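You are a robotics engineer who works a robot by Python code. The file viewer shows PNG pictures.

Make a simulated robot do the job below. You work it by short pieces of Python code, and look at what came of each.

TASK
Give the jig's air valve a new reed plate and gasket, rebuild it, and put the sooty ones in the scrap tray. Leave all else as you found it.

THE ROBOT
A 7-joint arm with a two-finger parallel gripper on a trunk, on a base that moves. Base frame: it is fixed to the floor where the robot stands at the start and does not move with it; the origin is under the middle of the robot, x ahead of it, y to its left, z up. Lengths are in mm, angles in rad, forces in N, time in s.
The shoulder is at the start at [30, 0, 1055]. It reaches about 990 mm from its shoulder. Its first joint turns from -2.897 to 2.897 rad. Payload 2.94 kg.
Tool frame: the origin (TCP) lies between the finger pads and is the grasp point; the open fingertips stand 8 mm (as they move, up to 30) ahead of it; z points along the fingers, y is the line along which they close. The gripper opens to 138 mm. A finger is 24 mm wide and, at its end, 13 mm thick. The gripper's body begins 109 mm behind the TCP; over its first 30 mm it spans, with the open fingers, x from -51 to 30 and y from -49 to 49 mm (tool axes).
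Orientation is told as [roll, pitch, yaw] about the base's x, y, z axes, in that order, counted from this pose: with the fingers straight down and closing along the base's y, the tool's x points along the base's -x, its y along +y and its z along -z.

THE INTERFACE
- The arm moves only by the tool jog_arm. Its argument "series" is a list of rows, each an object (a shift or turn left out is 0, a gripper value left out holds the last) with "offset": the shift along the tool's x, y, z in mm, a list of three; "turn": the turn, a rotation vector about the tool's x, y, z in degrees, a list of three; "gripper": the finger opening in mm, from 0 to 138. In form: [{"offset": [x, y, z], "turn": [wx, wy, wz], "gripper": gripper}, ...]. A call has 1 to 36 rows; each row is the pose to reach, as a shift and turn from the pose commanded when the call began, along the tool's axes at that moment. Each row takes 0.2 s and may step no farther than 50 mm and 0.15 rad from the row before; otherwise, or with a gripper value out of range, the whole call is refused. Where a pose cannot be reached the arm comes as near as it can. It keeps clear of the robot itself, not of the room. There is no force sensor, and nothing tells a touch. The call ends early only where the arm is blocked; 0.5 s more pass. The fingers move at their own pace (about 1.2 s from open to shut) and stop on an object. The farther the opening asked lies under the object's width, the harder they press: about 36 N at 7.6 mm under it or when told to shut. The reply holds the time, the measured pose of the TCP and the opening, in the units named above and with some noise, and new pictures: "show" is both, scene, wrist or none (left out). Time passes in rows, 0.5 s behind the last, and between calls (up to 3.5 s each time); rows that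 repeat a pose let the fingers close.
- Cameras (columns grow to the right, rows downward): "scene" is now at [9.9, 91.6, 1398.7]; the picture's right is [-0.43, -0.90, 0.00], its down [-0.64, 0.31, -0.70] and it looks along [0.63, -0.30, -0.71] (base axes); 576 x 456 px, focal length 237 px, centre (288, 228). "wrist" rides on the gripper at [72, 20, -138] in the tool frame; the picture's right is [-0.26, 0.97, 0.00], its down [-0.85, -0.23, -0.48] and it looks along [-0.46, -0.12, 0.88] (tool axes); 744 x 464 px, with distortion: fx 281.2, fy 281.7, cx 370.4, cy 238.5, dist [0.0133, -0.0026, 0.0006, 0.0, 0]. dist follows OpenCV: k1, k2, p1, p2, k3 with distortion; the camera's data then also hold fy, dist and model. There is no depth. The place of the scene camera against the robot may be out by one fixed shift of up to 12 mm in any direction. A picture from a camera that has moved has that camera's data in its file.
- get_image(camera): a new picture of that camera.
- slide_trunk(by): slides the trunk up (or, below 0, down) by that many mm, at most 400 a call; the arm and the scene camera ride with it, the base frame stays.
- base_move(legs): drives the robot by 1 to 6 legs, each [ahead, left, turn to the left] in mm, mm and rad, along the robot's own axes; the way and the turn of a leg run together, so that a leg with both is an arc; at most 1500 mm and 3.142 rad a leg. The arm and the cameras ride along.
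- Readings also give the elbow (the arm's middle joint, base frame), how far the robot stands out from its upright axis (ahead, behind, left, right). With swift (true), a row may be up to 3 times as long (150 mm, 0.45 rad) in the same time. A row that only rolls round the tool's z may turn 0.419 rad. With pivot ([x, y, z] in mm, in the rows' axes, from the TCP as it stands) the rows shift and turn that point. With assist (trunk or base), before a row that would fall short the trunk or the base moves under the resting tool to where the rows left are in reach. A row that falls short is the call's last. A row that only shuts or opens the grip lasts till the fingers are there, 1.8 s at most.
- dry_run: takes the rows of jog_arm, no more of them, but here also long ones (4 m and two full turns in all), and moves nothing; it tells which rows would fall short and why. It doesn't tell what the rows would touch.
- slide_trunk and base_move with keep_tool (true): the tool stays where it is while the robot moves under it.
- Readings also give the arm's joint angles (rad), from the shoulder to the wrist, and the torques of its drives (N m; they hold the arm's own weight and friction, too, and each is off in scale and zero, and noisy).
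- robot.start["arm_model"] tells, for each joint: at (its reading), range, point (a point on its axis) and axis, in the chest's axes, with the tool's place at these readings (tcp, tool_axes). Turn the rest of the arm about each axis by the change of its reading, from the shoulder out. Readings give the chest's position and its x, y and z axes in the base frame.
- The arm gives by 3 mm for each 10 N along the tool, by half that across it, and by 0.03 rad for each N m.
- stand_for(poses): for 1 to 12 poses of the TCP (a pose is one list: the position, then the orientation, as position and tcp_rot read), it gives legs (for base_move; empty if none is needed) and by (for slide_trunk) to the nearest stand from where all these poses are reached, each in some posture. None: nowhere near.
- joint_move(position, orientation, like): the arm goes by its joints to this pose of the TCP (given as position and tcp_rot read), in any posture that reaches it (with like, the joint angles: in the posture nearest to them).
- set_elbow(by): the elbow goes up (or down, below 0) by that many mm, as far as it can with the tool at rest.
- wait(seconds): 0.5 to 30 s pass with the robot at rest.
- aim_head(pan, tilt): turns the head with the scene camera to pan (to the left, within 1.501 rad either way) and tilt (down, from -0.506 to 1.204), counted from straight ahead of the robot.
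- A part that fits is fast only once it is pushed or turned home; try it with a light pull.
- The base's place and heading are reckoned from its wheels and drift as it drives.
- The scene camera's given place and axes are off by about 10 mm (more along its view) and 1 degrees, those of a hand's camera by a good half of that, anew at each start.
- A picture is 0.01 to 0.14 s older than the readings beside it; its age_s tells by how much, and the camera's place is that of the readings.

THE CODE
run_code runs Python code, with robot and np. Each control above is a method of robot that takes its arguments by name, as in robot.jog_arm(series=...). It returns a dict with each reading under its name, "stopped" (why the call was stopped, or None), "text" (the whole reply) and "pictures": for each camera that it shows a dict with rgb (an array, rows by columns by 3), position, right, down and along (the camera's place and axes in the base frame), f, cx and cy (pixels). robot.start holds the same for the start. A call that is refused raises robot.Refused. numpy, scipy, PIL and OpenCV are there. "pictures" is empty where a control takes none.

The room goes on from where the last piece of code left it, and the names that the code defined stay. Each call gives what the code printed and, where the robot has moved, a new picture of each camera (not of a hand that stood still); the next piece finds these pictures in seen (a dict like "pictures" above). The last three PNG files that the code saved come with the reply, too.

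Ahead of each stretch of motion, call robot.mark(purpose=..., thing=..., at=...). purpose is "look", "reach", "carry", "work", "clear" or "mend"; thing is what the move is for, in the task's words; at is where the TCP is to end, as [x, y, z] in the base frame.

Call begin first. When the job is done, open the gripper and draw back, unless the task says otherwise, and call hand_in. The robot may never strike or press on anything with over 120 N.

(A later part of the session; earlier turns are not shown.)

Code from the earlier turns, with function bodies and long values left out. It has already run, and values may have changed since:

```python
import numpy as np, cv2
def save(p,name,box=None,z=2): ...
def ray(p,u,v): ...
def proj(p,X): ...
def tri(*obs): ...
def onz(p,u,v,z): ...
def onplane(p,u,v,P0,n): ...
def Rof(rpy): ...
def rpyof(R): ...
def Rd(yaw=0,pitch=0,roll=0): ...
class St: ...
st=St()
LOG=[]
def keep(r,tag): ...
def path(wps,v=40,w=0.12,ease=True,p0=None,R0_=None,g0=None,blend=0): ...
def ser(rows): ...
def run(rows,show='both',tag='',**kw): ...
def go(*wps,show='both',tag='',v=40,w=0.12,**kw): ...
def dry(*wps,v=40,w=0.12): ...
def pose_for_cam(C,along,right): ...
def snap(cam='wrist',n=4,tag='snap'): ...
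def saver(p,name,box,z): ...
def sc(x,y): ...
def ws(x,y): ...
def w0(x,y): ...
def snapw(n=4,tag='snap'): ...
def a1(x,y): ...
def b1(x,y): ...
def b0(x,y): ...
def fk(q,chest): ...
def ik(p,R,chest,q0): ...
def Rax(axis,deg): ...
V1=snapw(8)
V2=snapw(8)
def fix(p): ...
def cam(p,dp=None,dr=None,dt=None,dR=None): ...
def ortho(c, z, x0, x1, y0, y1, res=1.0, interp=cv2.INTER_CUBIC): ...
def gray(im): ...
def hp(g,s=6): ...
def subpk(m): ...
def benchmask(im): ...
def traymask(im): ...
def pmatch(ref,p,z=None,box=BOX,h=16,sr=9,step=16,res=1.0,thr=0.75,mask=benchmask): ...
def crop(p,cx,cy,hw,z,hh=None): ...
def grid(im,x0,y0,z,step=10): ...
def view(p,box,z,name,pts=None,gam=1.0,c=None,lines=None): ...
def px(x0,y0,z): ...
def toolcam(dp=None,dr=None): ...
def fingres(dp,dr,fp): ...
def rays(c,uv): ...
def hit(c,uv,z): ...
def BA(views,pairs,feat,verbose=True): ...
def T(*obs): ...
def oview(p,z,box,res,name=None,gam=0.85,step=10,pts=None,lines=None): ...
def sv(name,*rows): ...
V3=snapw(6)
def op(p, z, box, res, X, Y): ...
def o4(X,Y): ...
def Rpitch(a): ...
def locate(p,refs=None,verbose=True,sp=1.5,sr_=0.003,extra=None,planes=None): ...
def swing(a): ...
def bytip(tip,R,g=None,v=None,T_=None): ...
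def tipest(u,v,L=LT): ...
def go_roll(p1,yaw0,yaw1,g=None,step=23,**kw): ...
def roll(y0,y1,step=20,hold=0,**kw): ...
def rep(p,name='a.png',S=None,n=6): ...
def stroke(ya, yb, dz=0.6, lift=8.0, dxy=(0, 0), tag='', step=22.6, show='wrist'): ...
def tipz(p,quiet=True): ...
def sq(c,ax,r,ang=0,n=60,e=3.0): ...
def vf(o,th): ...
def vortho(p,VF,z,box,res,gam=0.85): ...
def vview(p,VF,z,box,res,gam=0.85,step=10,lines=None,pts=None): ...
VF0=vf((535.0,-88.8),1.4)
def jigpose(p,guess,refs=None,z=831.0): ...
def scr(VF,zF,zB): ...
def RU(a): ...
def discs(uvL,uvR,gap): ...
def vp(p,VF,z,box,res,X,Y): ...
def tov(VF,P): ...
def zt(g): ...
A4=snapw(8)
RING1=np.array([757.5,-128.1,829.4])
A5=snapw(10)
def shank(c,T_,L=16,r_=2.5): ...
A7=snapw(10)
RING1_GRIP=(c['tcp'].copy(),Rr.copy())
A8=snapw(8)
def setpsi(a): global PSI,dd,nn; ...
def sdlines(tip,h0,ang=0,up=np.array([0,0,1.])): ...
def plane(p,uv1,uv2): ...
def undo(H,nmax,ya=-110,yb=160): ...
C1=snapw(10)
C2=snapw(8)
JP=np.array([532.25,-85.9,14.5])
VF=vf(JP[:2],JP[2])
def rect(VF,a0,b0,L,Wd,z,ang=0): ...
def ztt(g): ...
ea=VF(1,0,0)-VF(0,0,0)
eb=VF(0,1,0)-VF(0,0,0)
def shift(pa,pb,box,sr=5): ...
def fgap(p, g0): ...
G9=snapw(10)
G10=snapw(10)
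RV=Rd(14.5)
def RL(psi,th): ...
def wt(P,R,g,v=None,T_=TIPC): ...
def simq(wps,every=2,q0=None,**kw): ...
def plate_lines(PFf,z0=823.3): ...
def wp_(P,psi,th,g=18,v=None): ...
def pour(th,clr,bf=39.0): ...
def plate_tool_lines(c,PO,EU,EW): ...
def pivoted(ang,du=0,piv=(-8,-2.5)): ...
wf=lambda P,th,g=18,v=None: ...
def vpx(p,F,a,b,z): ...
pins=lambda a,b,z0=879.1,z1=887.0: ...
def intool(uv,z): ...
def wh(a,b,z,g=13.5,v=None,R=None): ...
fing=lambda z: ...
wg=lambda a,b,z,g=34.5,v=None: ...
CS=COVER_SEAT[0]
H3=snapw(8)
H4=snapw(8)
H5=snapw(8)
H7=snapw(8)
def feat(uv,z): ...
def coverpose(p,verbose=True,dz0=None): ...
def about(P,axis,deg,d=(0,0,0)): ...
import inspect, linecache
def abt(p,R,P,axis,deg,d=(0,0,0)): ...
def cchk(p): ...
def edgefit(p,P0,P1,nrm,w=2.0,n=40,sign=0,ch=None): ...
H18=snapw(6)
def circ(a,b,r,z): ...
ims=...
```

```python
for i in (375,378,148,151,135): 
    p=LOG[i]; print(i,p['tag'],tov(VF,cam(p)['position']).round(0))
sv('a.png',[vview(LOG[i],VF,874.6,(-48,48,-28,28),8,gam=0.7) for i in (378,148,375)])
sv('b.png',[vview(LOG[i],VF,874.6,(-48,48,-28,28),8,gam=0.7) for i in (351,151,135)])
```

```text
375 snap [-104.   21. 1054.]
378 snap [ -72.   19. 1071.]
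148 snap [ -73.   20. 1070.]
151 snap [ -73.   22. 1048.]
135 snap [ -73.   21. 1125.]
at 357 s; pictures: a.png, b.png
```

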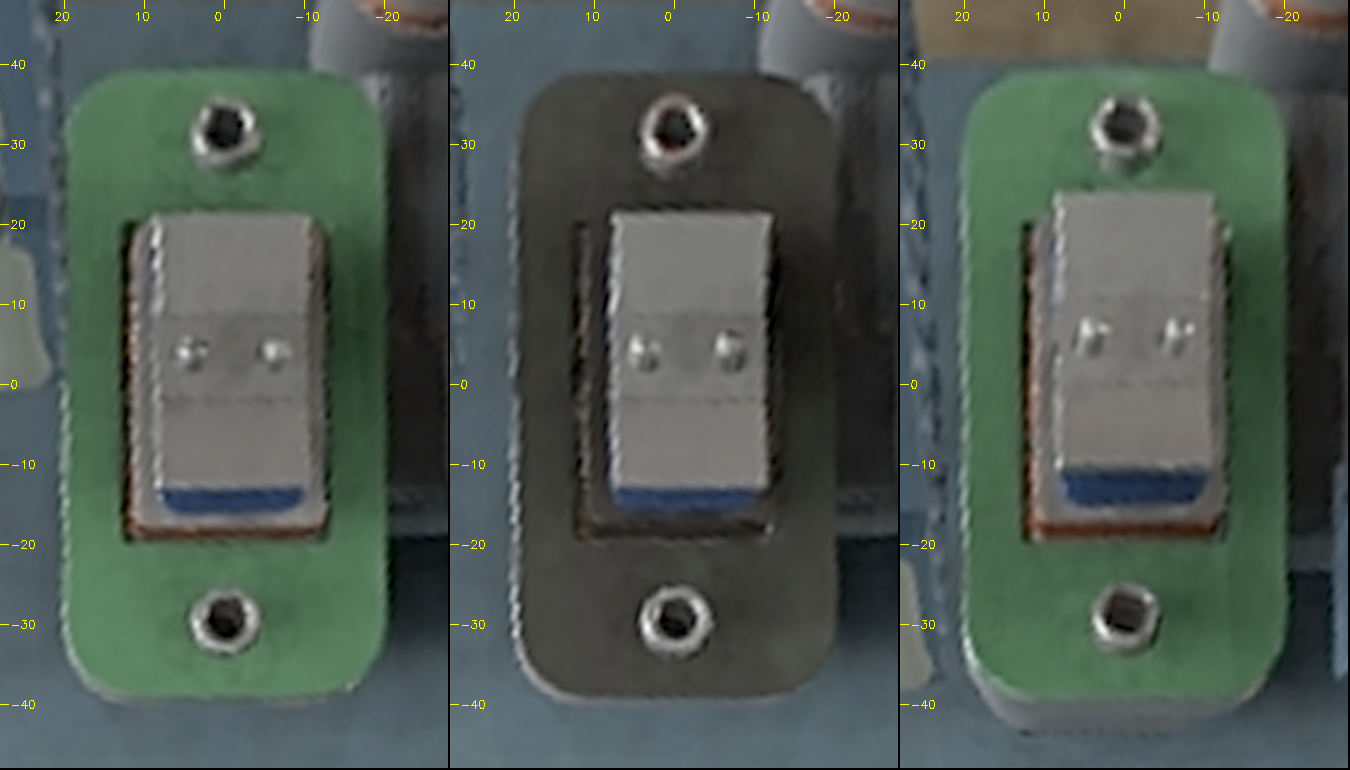

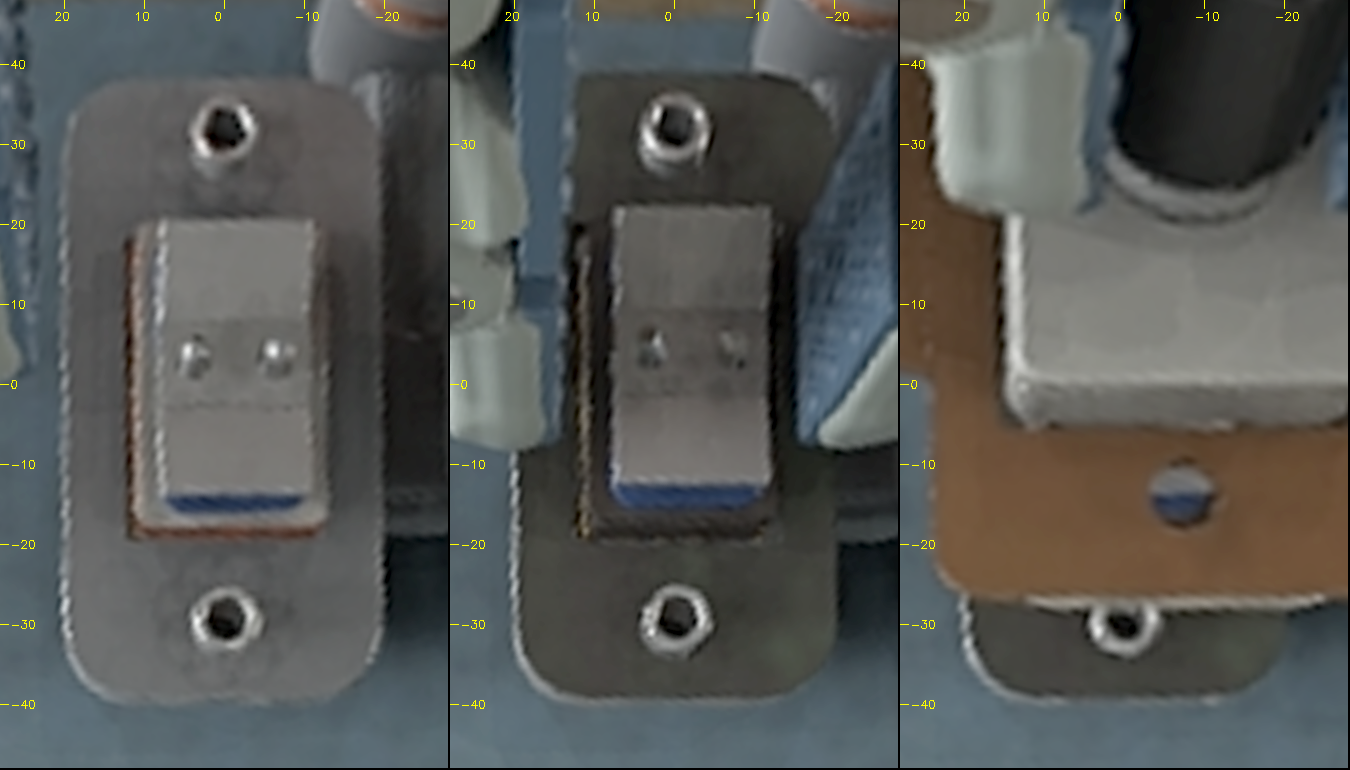

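```python
robot.mark(purpose='work',thing='cover: ease the pressure so it slides back over the far dowel',at=(CS+[0,0,2]).tolist())
p0,R0_=st.p.copy(),st.R.copy()
rows=[]
for k in range(1,6):
    p,R=abt(p0,R0_,VF(2,0,905),eb,0.0,(-0.6*ea-0.2*eb+np.array([0,0,2.0]))*k/5)
    rows.append((p,R,12))
r=run(rows,show='wrist',tag='cover ease')
H19=snapw(6); cchk(H19)
sv('a.png',[vview(p,VF,881.6,(-45,52,-28,28),7,gam=0.6,lines=[rect(VF,0,0,78,44,881.6)]) for p in (H19,H18,C1)])
```

```text
t 358.1 pos [531.6, -85.3, 933.7] err [ 2.1 -0.8  1.7] rot [-0.1  3.3 15.5] rerr [ 0.09 -0.53 -0.03] gap 19.4 
  q [-0.127, 0.442, 0.054, 2.061, -0.047, 0.696, -0.059] tq [0.17, -14.6, 1.49, -2.0, 0.26, 1.17, 0.04] log 422
snap wrist log 423 None
locate n 1497 res px 0.06 tcp [530.53 -85.64 932.67] vs cmd [ 0.99 -1.18  0.71] rot vs cmd [ 0.01 -0.36  0.07] dt [ 1.2 -1.   0.2] sd [0.13 0.16 0.12]
vs seat [-1.5   1.53  1.71] rpy [-0.09  3.45 15.56]
base da,db,dz, roll,pitch,yaw [-0.38  1.67 -0.63  0.44 -1.58  1.56] res 0.38 8
cover front [-1.08 -0.38  0.02] L [0.98 0.36 0.03] R [ 0.49 -1.26  0.05] | br near [-1.1  -0.25  0.03]
at 358 s; pictures: scene, wrist, a.png
```

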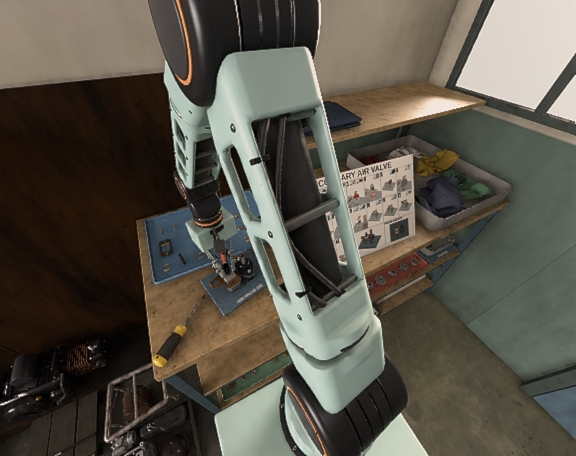

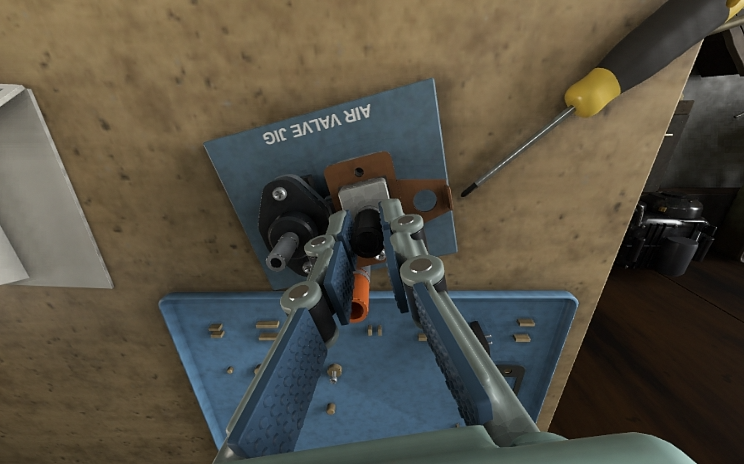

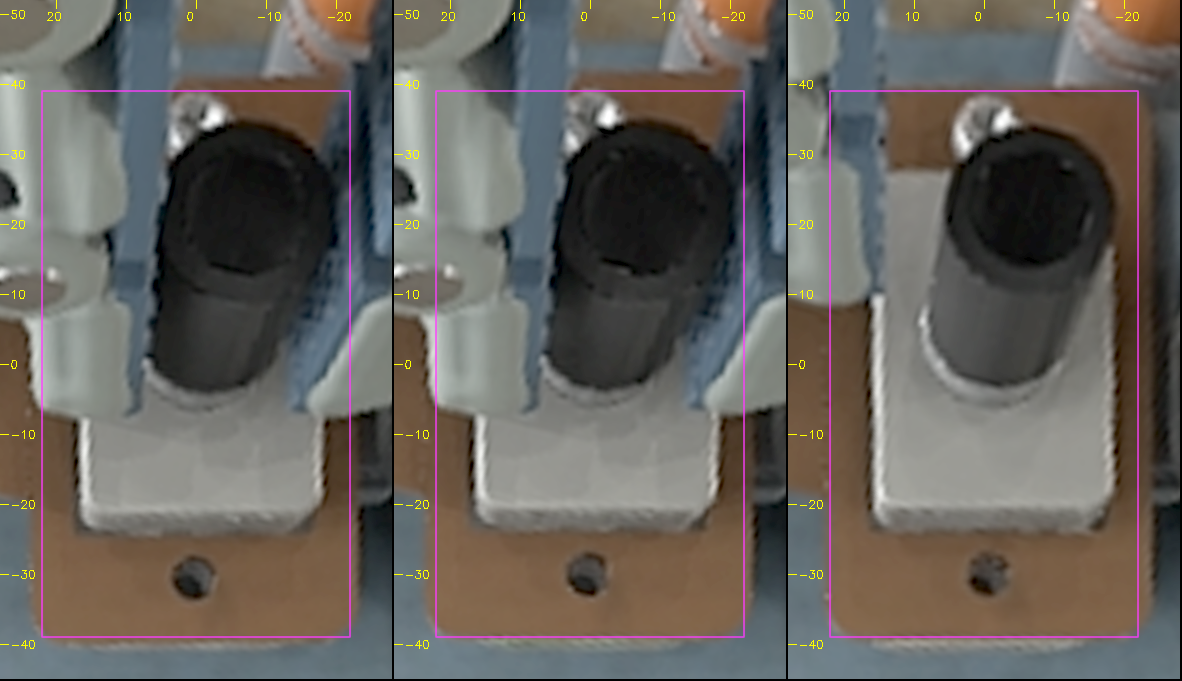

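```python
robot.mark(purpose='work',thing='cover: press it home on the gasket',at=(CS+[0,0,0]).tolist())
p0,R0_=st.p.copy(),st.R.copy()
rows=[(p0+d[0]*ea+d[1]*eb+[0,0,d[2]],R0_,12) for d in ((0.2,-0.1,-1.0),(0.6,-0.3,-2.0),(1.3,-0.5,-3.0),(2.0,-0.6,-3.8),(2.6,-0.7,-4.4))]
r=run(rows,show='wrist',tag='cover press')
H20=snapw(6); cchk(H20)
sv('a.png',[vview(p,VF,881.6,(-45,52,-28,28),7,gam=0.6,lines=[rect(VF,0,0,78,44,881.6)]) for p in (H20,H19,C2)])
```

```text
t 359.2 pos [532.6, -84.5, 932.8] err [ 0.4 -0.   5.2] rot [-0.2  3.6 15.6] rerr [-0.11 -0.23  0.09] gap 19.4 
  q [-0.127, 0.454, 0.054, 2.051, -0.047, 0.702, -0.059] tq [-0.17, -12.0, 1.45, -2.82, 0.3, 0.38, 0.0] log 424
snap wrist log 425 None
locate n 1446 res px 0.06 tcp [531.81 -85.32 930.97] vs cmd [-0.42 -0.84  3.41] rot vs cmd [-0.04 -0.09  0.06] dt [0.4 0.5 0.3] sd [0.13 0.16 0.12]
vs seat [-0.18  1.52  0.01] rpy [-0.07  3.73 15.56]
base da,db,dz, roll,pitch,yaw [-0.62  1.47 -1.94  0.39  0.58  1.24] res 0.37 8
cover front [-0.83 -0.35  0.04] L [0.99 0.7  0.02] R [ 0.7  -0.6   0.05] | br near [-1.07 -0.42  0.02]
at 359 s; pictures: scene, wrist, a.png
```

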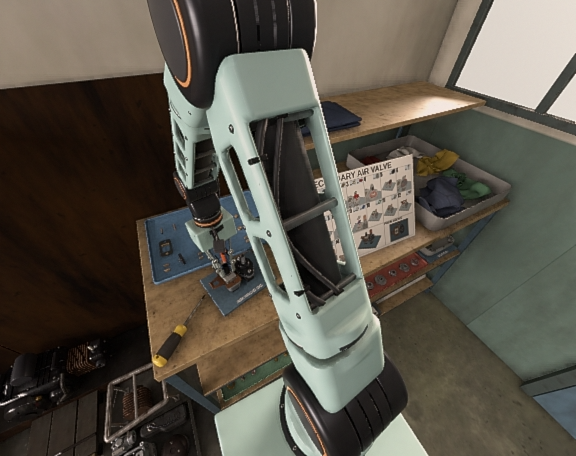

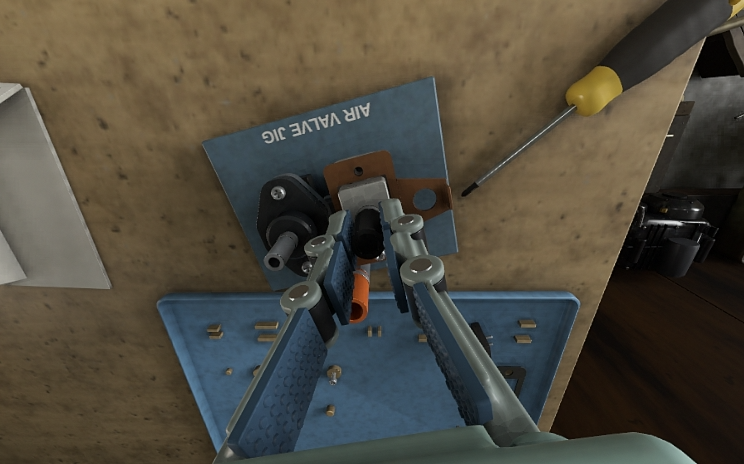

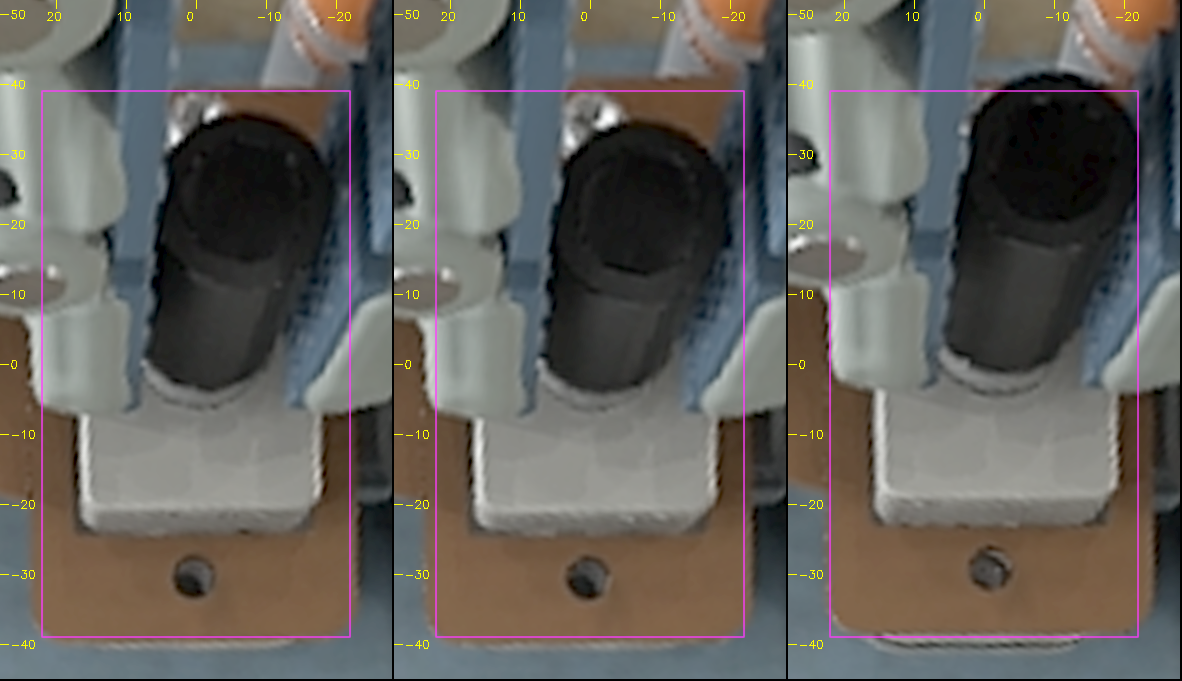

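```python
robot.mark(purpose='clear',thing='cover',at=VF(0,0,966).tolist())
p1=st.p+[0,0,2.0]
r=go((p1,st.R,12),(p1,st.R,34),(VF(0,0,945),Rd(14.8)@Rax([0,1,0],-1.5),34,14),(VF(0.8,0.6,965),RV,34,22),tag='cover released',show='wrist')
C3=snapw(8); cchk(C3); jigpose(C3,JP)
sv('a.png',[vview(p,VF,881.6,(-45,52,-28,60),6,gam=0.6,lines=[rect(VF,0,0,78,44,881.6)]) for p in (C3,C1)])
for k,b in {'hosetop':(350,200,385,232)}.items(): print(k,shift(C1,C3,b,6))
print(tov(VF,cam(C3)['position']),tov(VF,cam(C1)['position']))
```

```text
t 360.9 pos [531.6, -87.0, 966.9] err [-1.3 -1.9  1.9] rot [ 0.1  0.  14.6] rerr [0.06 0.01 0.05] gap 34.0 
  q [-0.115, 0.342, 0.058, 2.093, -0.031, 0.707, -0.063] tq [0.71, -13.43, 1.09, -4.83, 0.07, 0.14, -0.05] log 426
snap wrist log 427 None
locate n 1617 res px 0.05 tcp [530.61 -86.48 966.3 ] vs cmd [-2.26 -1.36  1.3 ] rot vs cmd [-0.09  0.11  0.11] dt [ 1.3 -0.1 -0.8] sd [0.16 0.19 0.15]
vs seat [-1.64  0.7  35.34] rpy [-0.06  0.13 14.61]
base da,db,dz, roll,pitch,yaw [ 0.7   1.72 -8.3   1.95  0.72  1.63] res 0.58 6
cover front [-0.77 -0.31  0.03] L [0.91 0.36 0.04] R [ 0.66 -0.34  0.06] | br near [-1.04 -0.21  0.03]
jig [532.21 -85.96  14.46] 96 0.12
hosetop (np.float32(0.12), np.float32(1.89), 0.94)
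[ -74.41372829   20.96365603 1101.52332687] [ -72.71454831   20.13341116 1099.61403285]
at 361 s; pictures: scene, wrist, a.png
```

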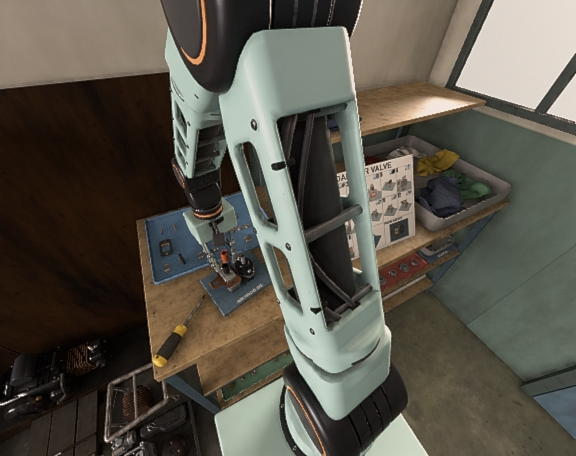

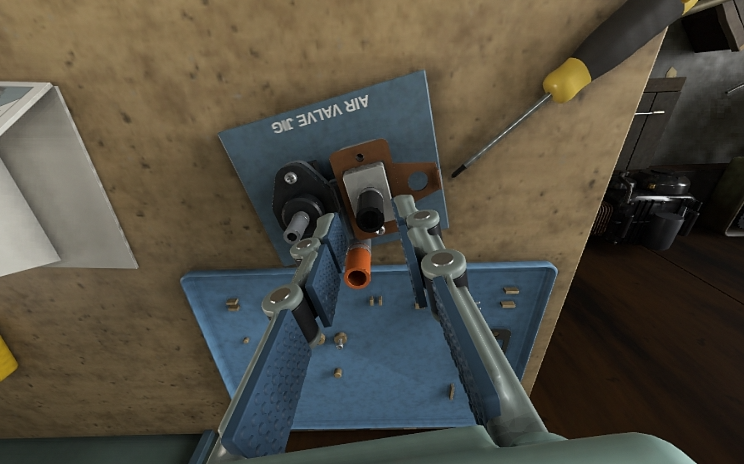

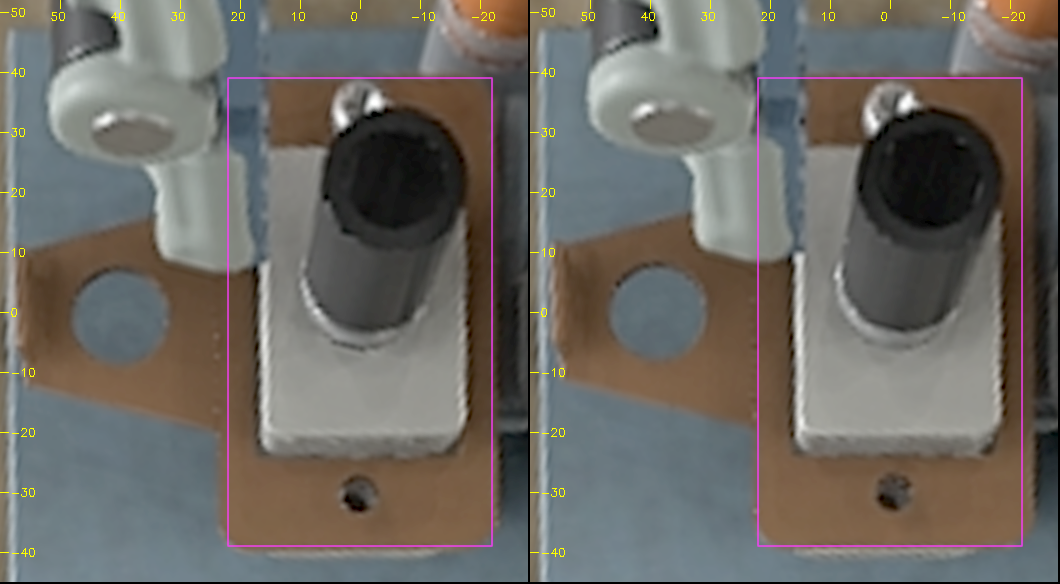

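```python
pg,Rr=RING1_GRIP; print(pg)
robot.mark(purpose='reach',thing='near cover screw',at=pg.tolist())
wps=[(np.array([575,-95,975.]),Rd(13),28),(np.array([660,-115,955.]),Rd(11),20),(pg+[-10,1,45],Rr,20),(pg+[0.8,1.0,11],Rr,20,20)]
r=go(*wps,tag='over screw F')
F1=snapw(8); c=locate(F1)
print('vs grip',(c['tcp']-pg).round(2))
sv('a.png',[view(p,(335,175,405,255),8,None,gam=0.7,pts=[RING1+[0,0,10.5]]) for p in (F1,A7,A8)])
```

```text
[ 750.29642418 -128.97631494  863.21625159]
t 363.3 pos [750.8, -130.4, 877.4] err [-0.3 -2.4  3.2] rot [ 0.1 -0.2 10.1] rerr [ 0.09 -0.16  0.08] gap 19.9 
  q [-0.024, 0.979, 0.023, 1.222, -0.019, 0.941, -0.129] tq [0.56, -23.01, 0.86, -5.55, 0.0, -0.04, 0.0] log 429
snap wrist log 430 None
locate n 573 res px 0.13 tcp [ 751.51 -129.57  875.47] vs cmd [ 0.41 -1.59  1.25] rot vs cmd [0.17 0.24 0.04] dt [ 1.1  1.2 -2. ] sd [0.09 0.1  0.14]
vs grip [ 1.21 -0.59 12.25]
at 363 s; pictures: scene, wrist, a.png
```

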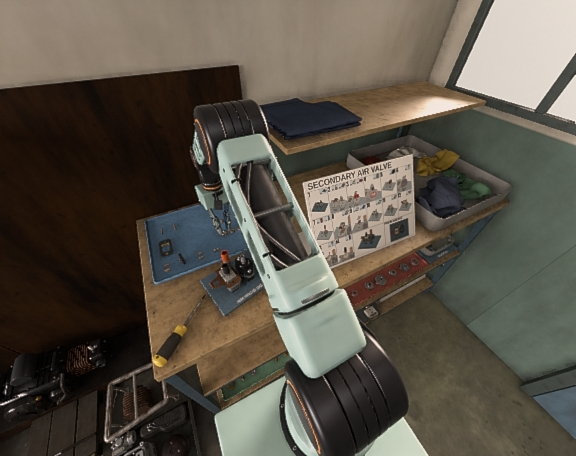

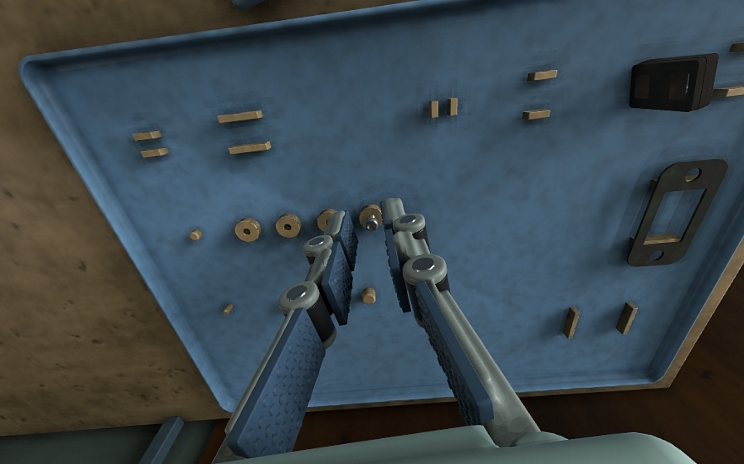

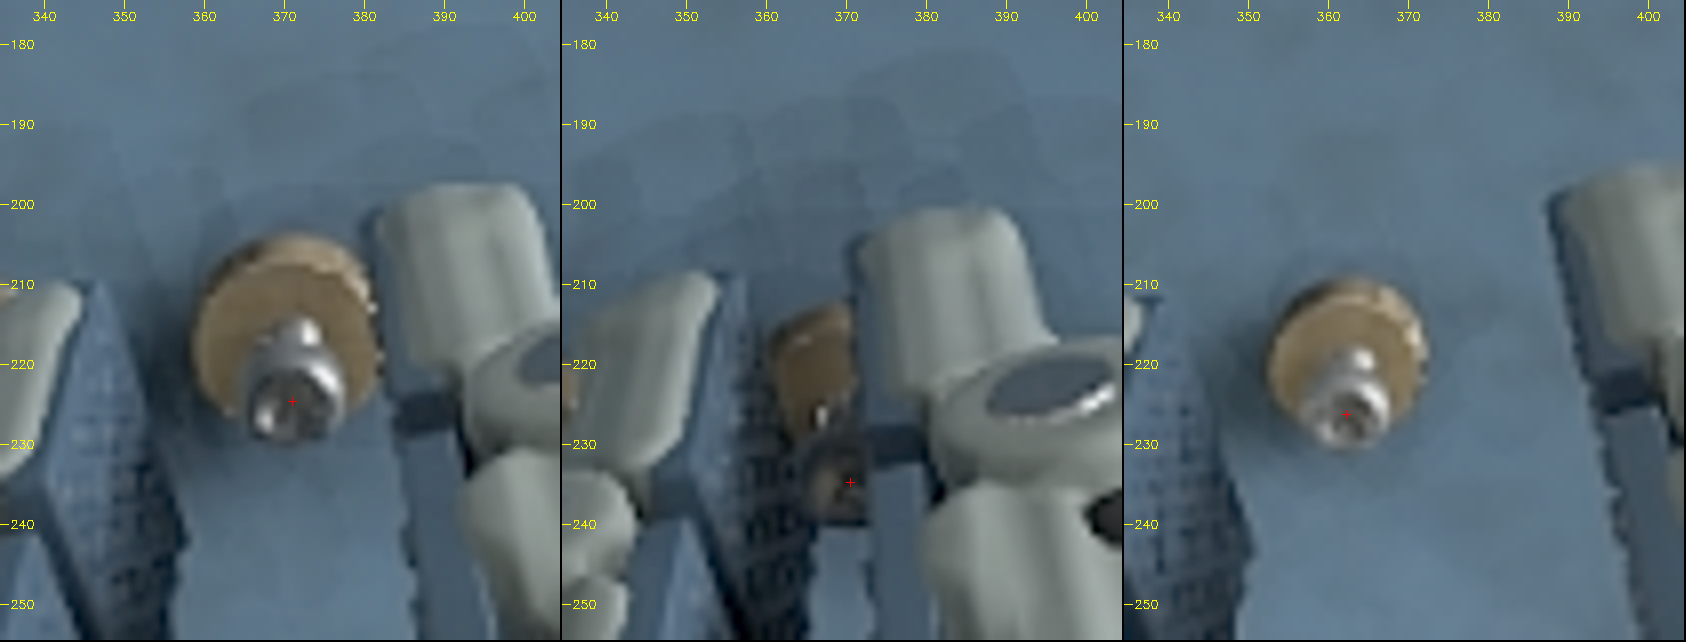

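```python
hd=hit(c,[(371.1,224.7)],840.3)[0]; print(hd)
tgt=np.r_[(0.5*hd[:2]+0.5*RING1[:2])-(Rr@[-7.5,0,0])[:2],863.3]; d=tgt-c['tcp']; print(tgt,d)
p1=st.p+d
r=go((p1+[0,0,4],Rr,20,9),(p1,Rr,20,4),(p1,Rr,20),(p1,Rr,4),tag='screw F gripped',show='wrist')
F2=snapw(6); c=locate(F2); print((c['tcp']-tgt).round(2))
sv('a.png',[view(p,(335,185,405,255),8,None,gam=0.6) for p in (F2,A7)])
```

```text
[ 757.34596638 -128.0324538   840.3       ]
[ 750.03692504 -129.36858823  863.3       ] [ -1.47445907   0.19777208 -12.16864664]
t 364.5 pos [749.2, -128.6, 863.0] err [-0.4 -0.8  1. ] rot [ 0.1 -0.2 10.1] rerr [ 0.09 -0.16  0.08] gap 9.2 
  q [-0.026, 0.991, 0.023, 1.239, -0.019, 0.909, -0.126] tq [0.57, -23.0, 1.03, -6.01, 0.03, 0.13, 0.01] log 431
snap wrist log 432 None
locate n 534 res px 0.11 tcp [ 748.26 -128.41  862.69] vs cmd [-1.36 -0.63  0.64] rot vs cmd [0.17 0.08 0.03] dt [ 1.8  0.8 -1.2] sd [0.08 0.1  0.13]
[-1.77  0.96 -0.61]
at 365 s; pictures: scene, wrist, a.png
```

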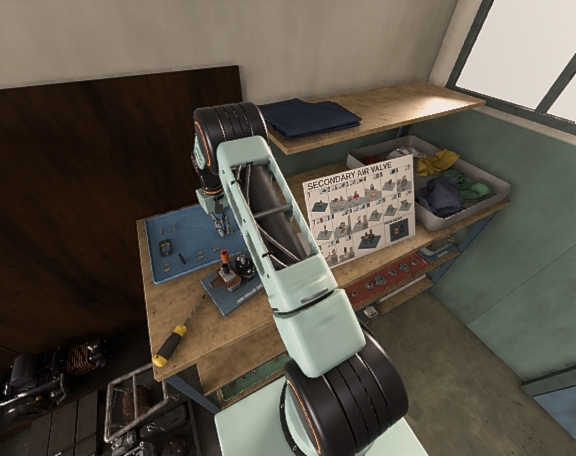

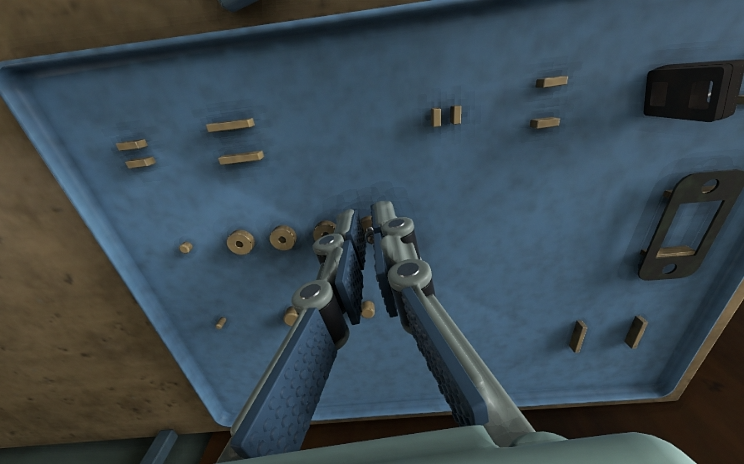

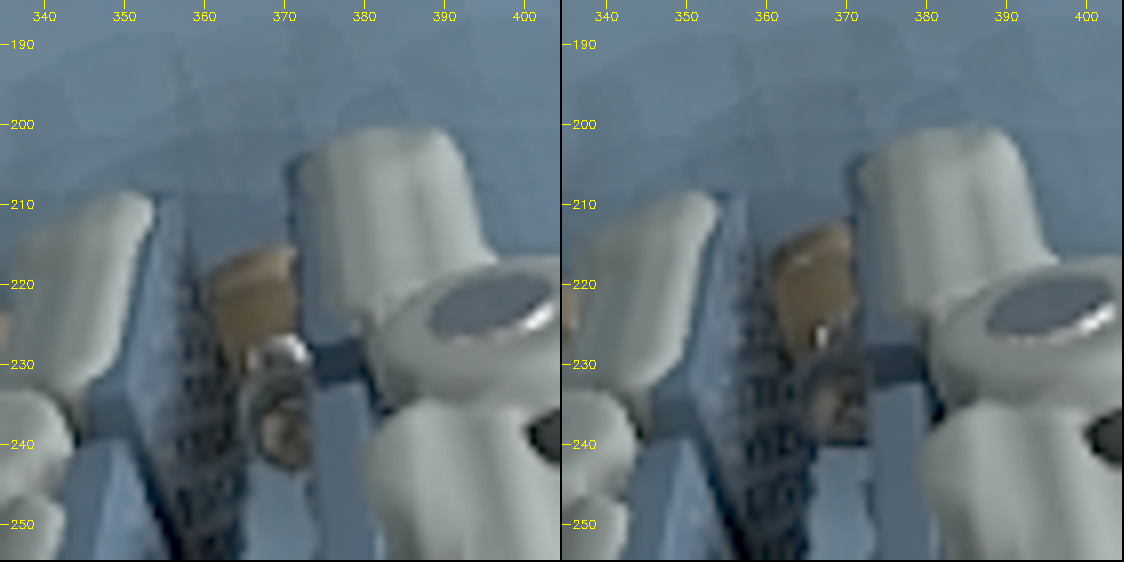

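```python
SCT=c['R'].T@(np.r_[0.5*hd[:2]+0.5*RING1[:2],823.3]-c['tcp']); SCT[1]=0; print(SCT)
HF_=VF(-30.25,0.3,881.6)
pv=HF_+[0,0,5.0]-RV@SCT
robot.mark(purpose='carry',thing='near cover screw to its hole',at=(pv+[0,0,-15]).tolist())
wps=[(st.p+[0.5,-0.2,9],Rr,4,4),(st.p+[-3,0,35],Rr,4,15),(np.array([690,-120,960.]),Rd(11),4),(np.array([580,-108,992.]),Rd(13),4),(pv+[14,2,62],RV,4),(pv+[2,1.3,35],RV,4,25),(pv+[1.6,1.3,-1.0],RV,4,14)]
r=go(*wps,tag='screw F over hole')
F3=snapw(10); c=locate(F3); t=c['tcp']+c['R']@SCT; print('tip',tov(VF,t).round(2))
def shank2(c,T_):
    t=c['tcp']+c['R']@T_
    cc=lambda C,r_: np.array([C+r_*np.array([np.cos(a),np.sin(a),0]) for a in np.linspace(0,2*np.pi,40)])
    return [cc(t,2.5),cc(t+[0,0,14],4.75),cc(t+[0,0,16.5],4.75)]
sv('a.png',[view(F3,(345,195,395,255),12,None,gam=0.6,lines=shank2(c,SCT)+[circ(-30.3,0.3,2.9,881.6)]),view(F3,(345,195,395,255),12,None,gam=0.6)])
```

```text
[-9.11199613  0.         39.37786001]
t 368.7 pos [493.2, -94.2, 925.6] err [-2.5 -0.   0.6] rot [ 0.1  0.  14.6] rerr [0.11 0.03 0.05] gap 9.2 
  q [-0.103, 0.358, 0.059, 2.244, -0.037, 0.539, -0.065] tq [0.09, -12.57, 0.99, -3.9, -0.02, 0.06, 0.04] log 434
snap wrist log 435 None
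locate n 1545 res px 0.06 tcp [492.64 -95.93 925.23] vs cmd [-3.03 -1.77  0.25] rot vs cmd [0.07 0.13 0.11] dt [ 0.5  0.6 -0.2] sd [0.11 0.14 0.12]
tip [-3.1830e+01  2.9000e-01  8.8583e+02]
at 369 s; pictures: scene, wrist, a.png
```

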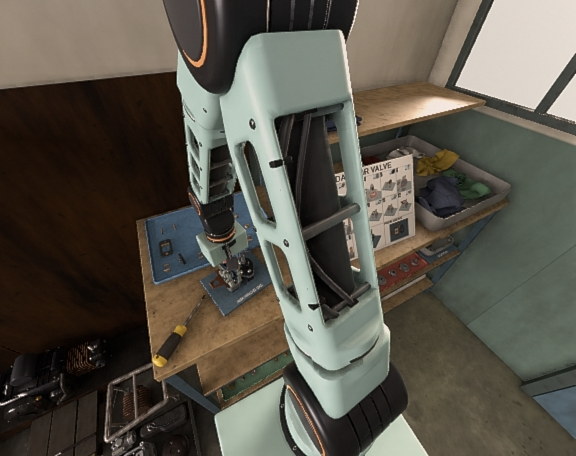

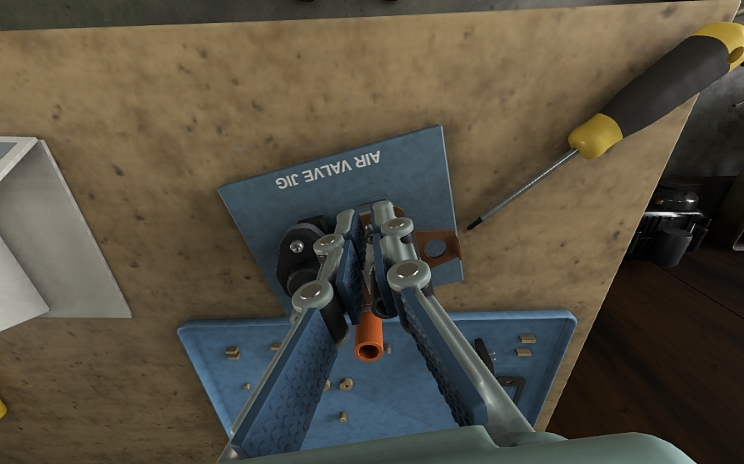

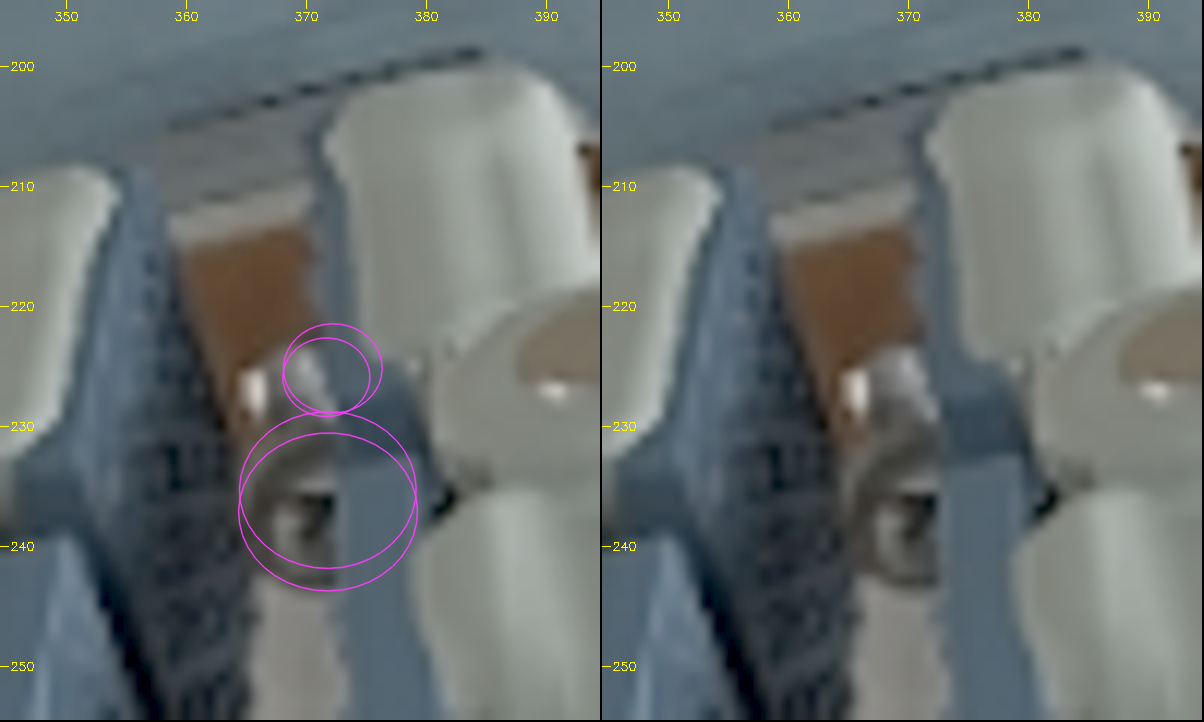

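```python
F3b=snapw(16); locate(F3b,verbose=False)
sv('a.png',[view(p,(355,210,385,250),14,None,gam=0.6,lines=shank2(cam(p),T_) if k else None) for p,T_,k in ((F3b,SCT,0),(F2,SCT,0),(A4,np.array([-7.5,0,40]),0),(A5,np.array([-7.5,0,40]),0))],
   [view(p,(355,210,385,250),14,None,gam=0.6,lines=shank2(cam(p),T_)) for p,T_ in ((F3b,SCT),(F2,SCT),(A4,np.array([-7.5,0,40])),(A5,np.array([-7.5,0,40])))])
```

```text
snap wrist log 436 None
at 369 s; pictures: a.png
```

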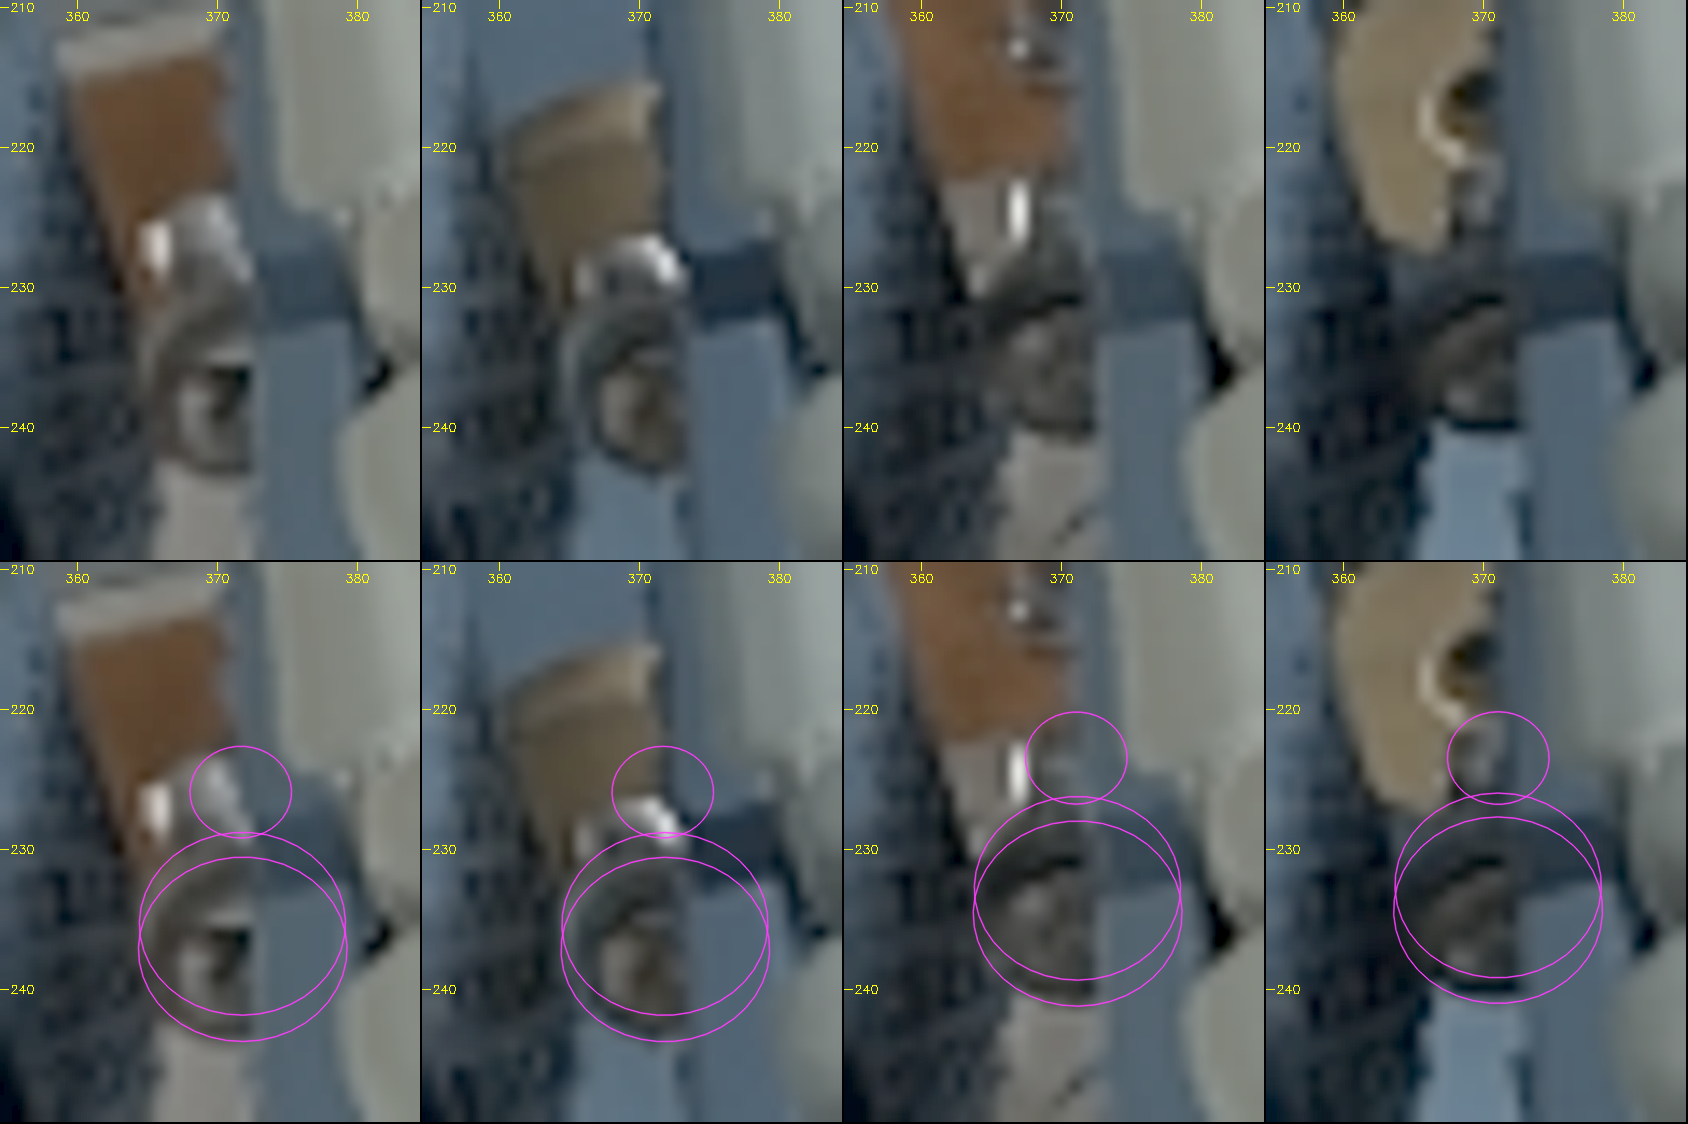

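```python
SCT2=np.array([-9.2,-1.85,39.25]); RS=Rax(ea,6.6)@RV
c=cam(F3b); off=c['tcp']-st.p; print(off)
tgt=VF(-30.3,0.3,883.2)
p1=tgt-RS@SCT2-np.array([-2.3,-1.5,0.4])
r=go((p1,RS,4,4),w=0.06,tag='screw F plumb',show='wrist')
F4=snapw(12); c=locate(F4); t=c['tcp']+c['R']@SCT2; print('tip',tov(VF,t).round(2))
def shank3(c,T_):
    t=c['tcp']+c['R']@T_
    cc=lambda C,r_: np.array([C+r_*np.array([np.cos(a),np.sin(a),0]) for a in np.linspace(0,2*np.pi,40)])
    return [cc(t,2.5),cc(t+[0,0,14],4.75)]
sv('a.png',[view(F4,(350,205,390,250),14,None,gam=0.6,lines=shank3(c,SCT2)+[circ(-30.3,0.3,3.0,881.6)]),view(F4,(350,205,390,250),14,None,gam=0.6)])
```

```text
[-3.03106417 -1.76872427  0.24845845]
t 369.4 pos [497.3, -99.2, 922.3] err [ 0.4 -2.6  0.3] rot [ 6.6  0.  14.6] rerr [-0.01 -0.    0.11] gap 9.2 
  q [0.065, 0.384, 0.145, 2.227, 0.11, 0.557, -0.276] tq [0.14, -12.82, 1.61, -3.7, 0.17, 0.19, 0.0] log 437
snap wrist log 438 None
locate n 1205 res px 0.06 tcp [494.53 -98.31 922.08] vs cmd [-2.37 -1.72  0.07] rot vs cmd [-0.85 -0.08  0.05] dt [-0.1  1.  -0.4] sd [0.11 0.13 0.11]
tip [-3.0520e+01 -4.6000e-01  8.8282e+02]
at 369 s; pictures: scene, wrist, a.png
```

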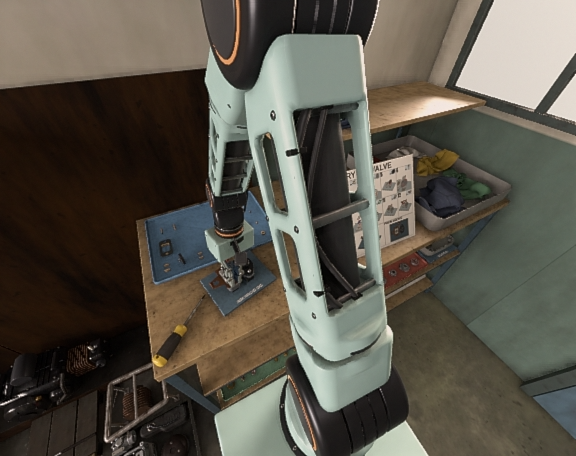

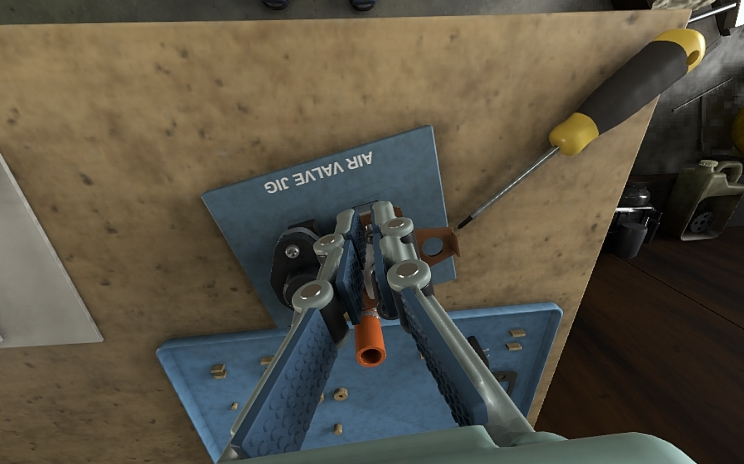

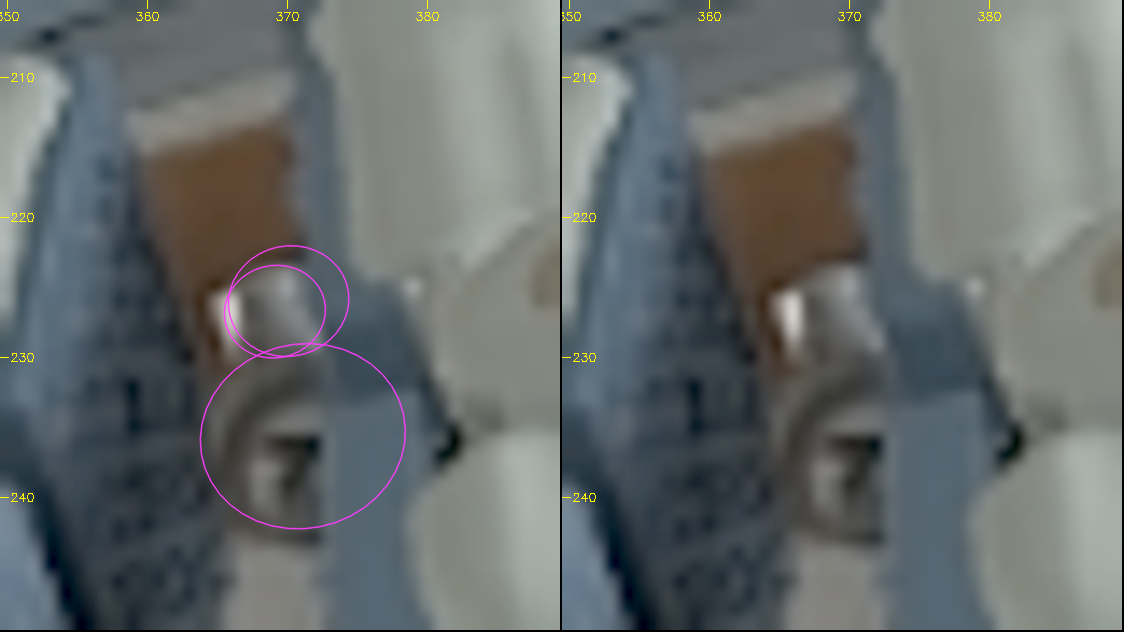

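```python
p1=st.p+eb*0.9+ea*0.15
r=run([(p1,RS,4),(p1+[0,0,-0.5],RS,4),(p1+[0,0,-1.6],RS,4),(p1+[0,0,-2.8],RS,4),(p1+[0,0,-4.0],RS,4)],tag='screw F entering',show='wrist')
F5=snapw(12); c=locate(F5); t=c['tcp']+c['R']@SCT2; print('tip',tov(VF,t).round(2))
sv('a.png',[view(F5,(350,205,390,250),14,None,gam=0.6,lines=shank3(c,SCT2)+[circ(-30.3,0.3,3.0,881.6)]),view(F5,(350,205,390,250),14,None,gam=0.6)])
```

```text
t 370.7 pos [496.6, -96.9, 919.1] err [-0.2 -1.2  1.1] rot [ 6.5  0.  14.6] rerr [-0.07 -0.02  0.11] gap 9.2 
  q [0.059, 0.394, 0.145, 2.227, 0.108, 0.546, -0.274] tq [0.23, -13.09, 1.34, -3.34, 0.11, 0.01, -0.02] log 439
snap wrist log 440 None
locate n 1143 res px 0.07 tcp [495.47 -97.7  918.36] vs cmd [-1.35 -2.03  0.36] rot vs cmd [-0.11  0.07  0.09] dt [ 1.3 -0.8 -0.3] sd [0.1  0.12 0.11]
tip [-2.9430e+01  4.1000e-01  8.7914e+02]
at 371 s; pictures: scene, wrist, a.png
```

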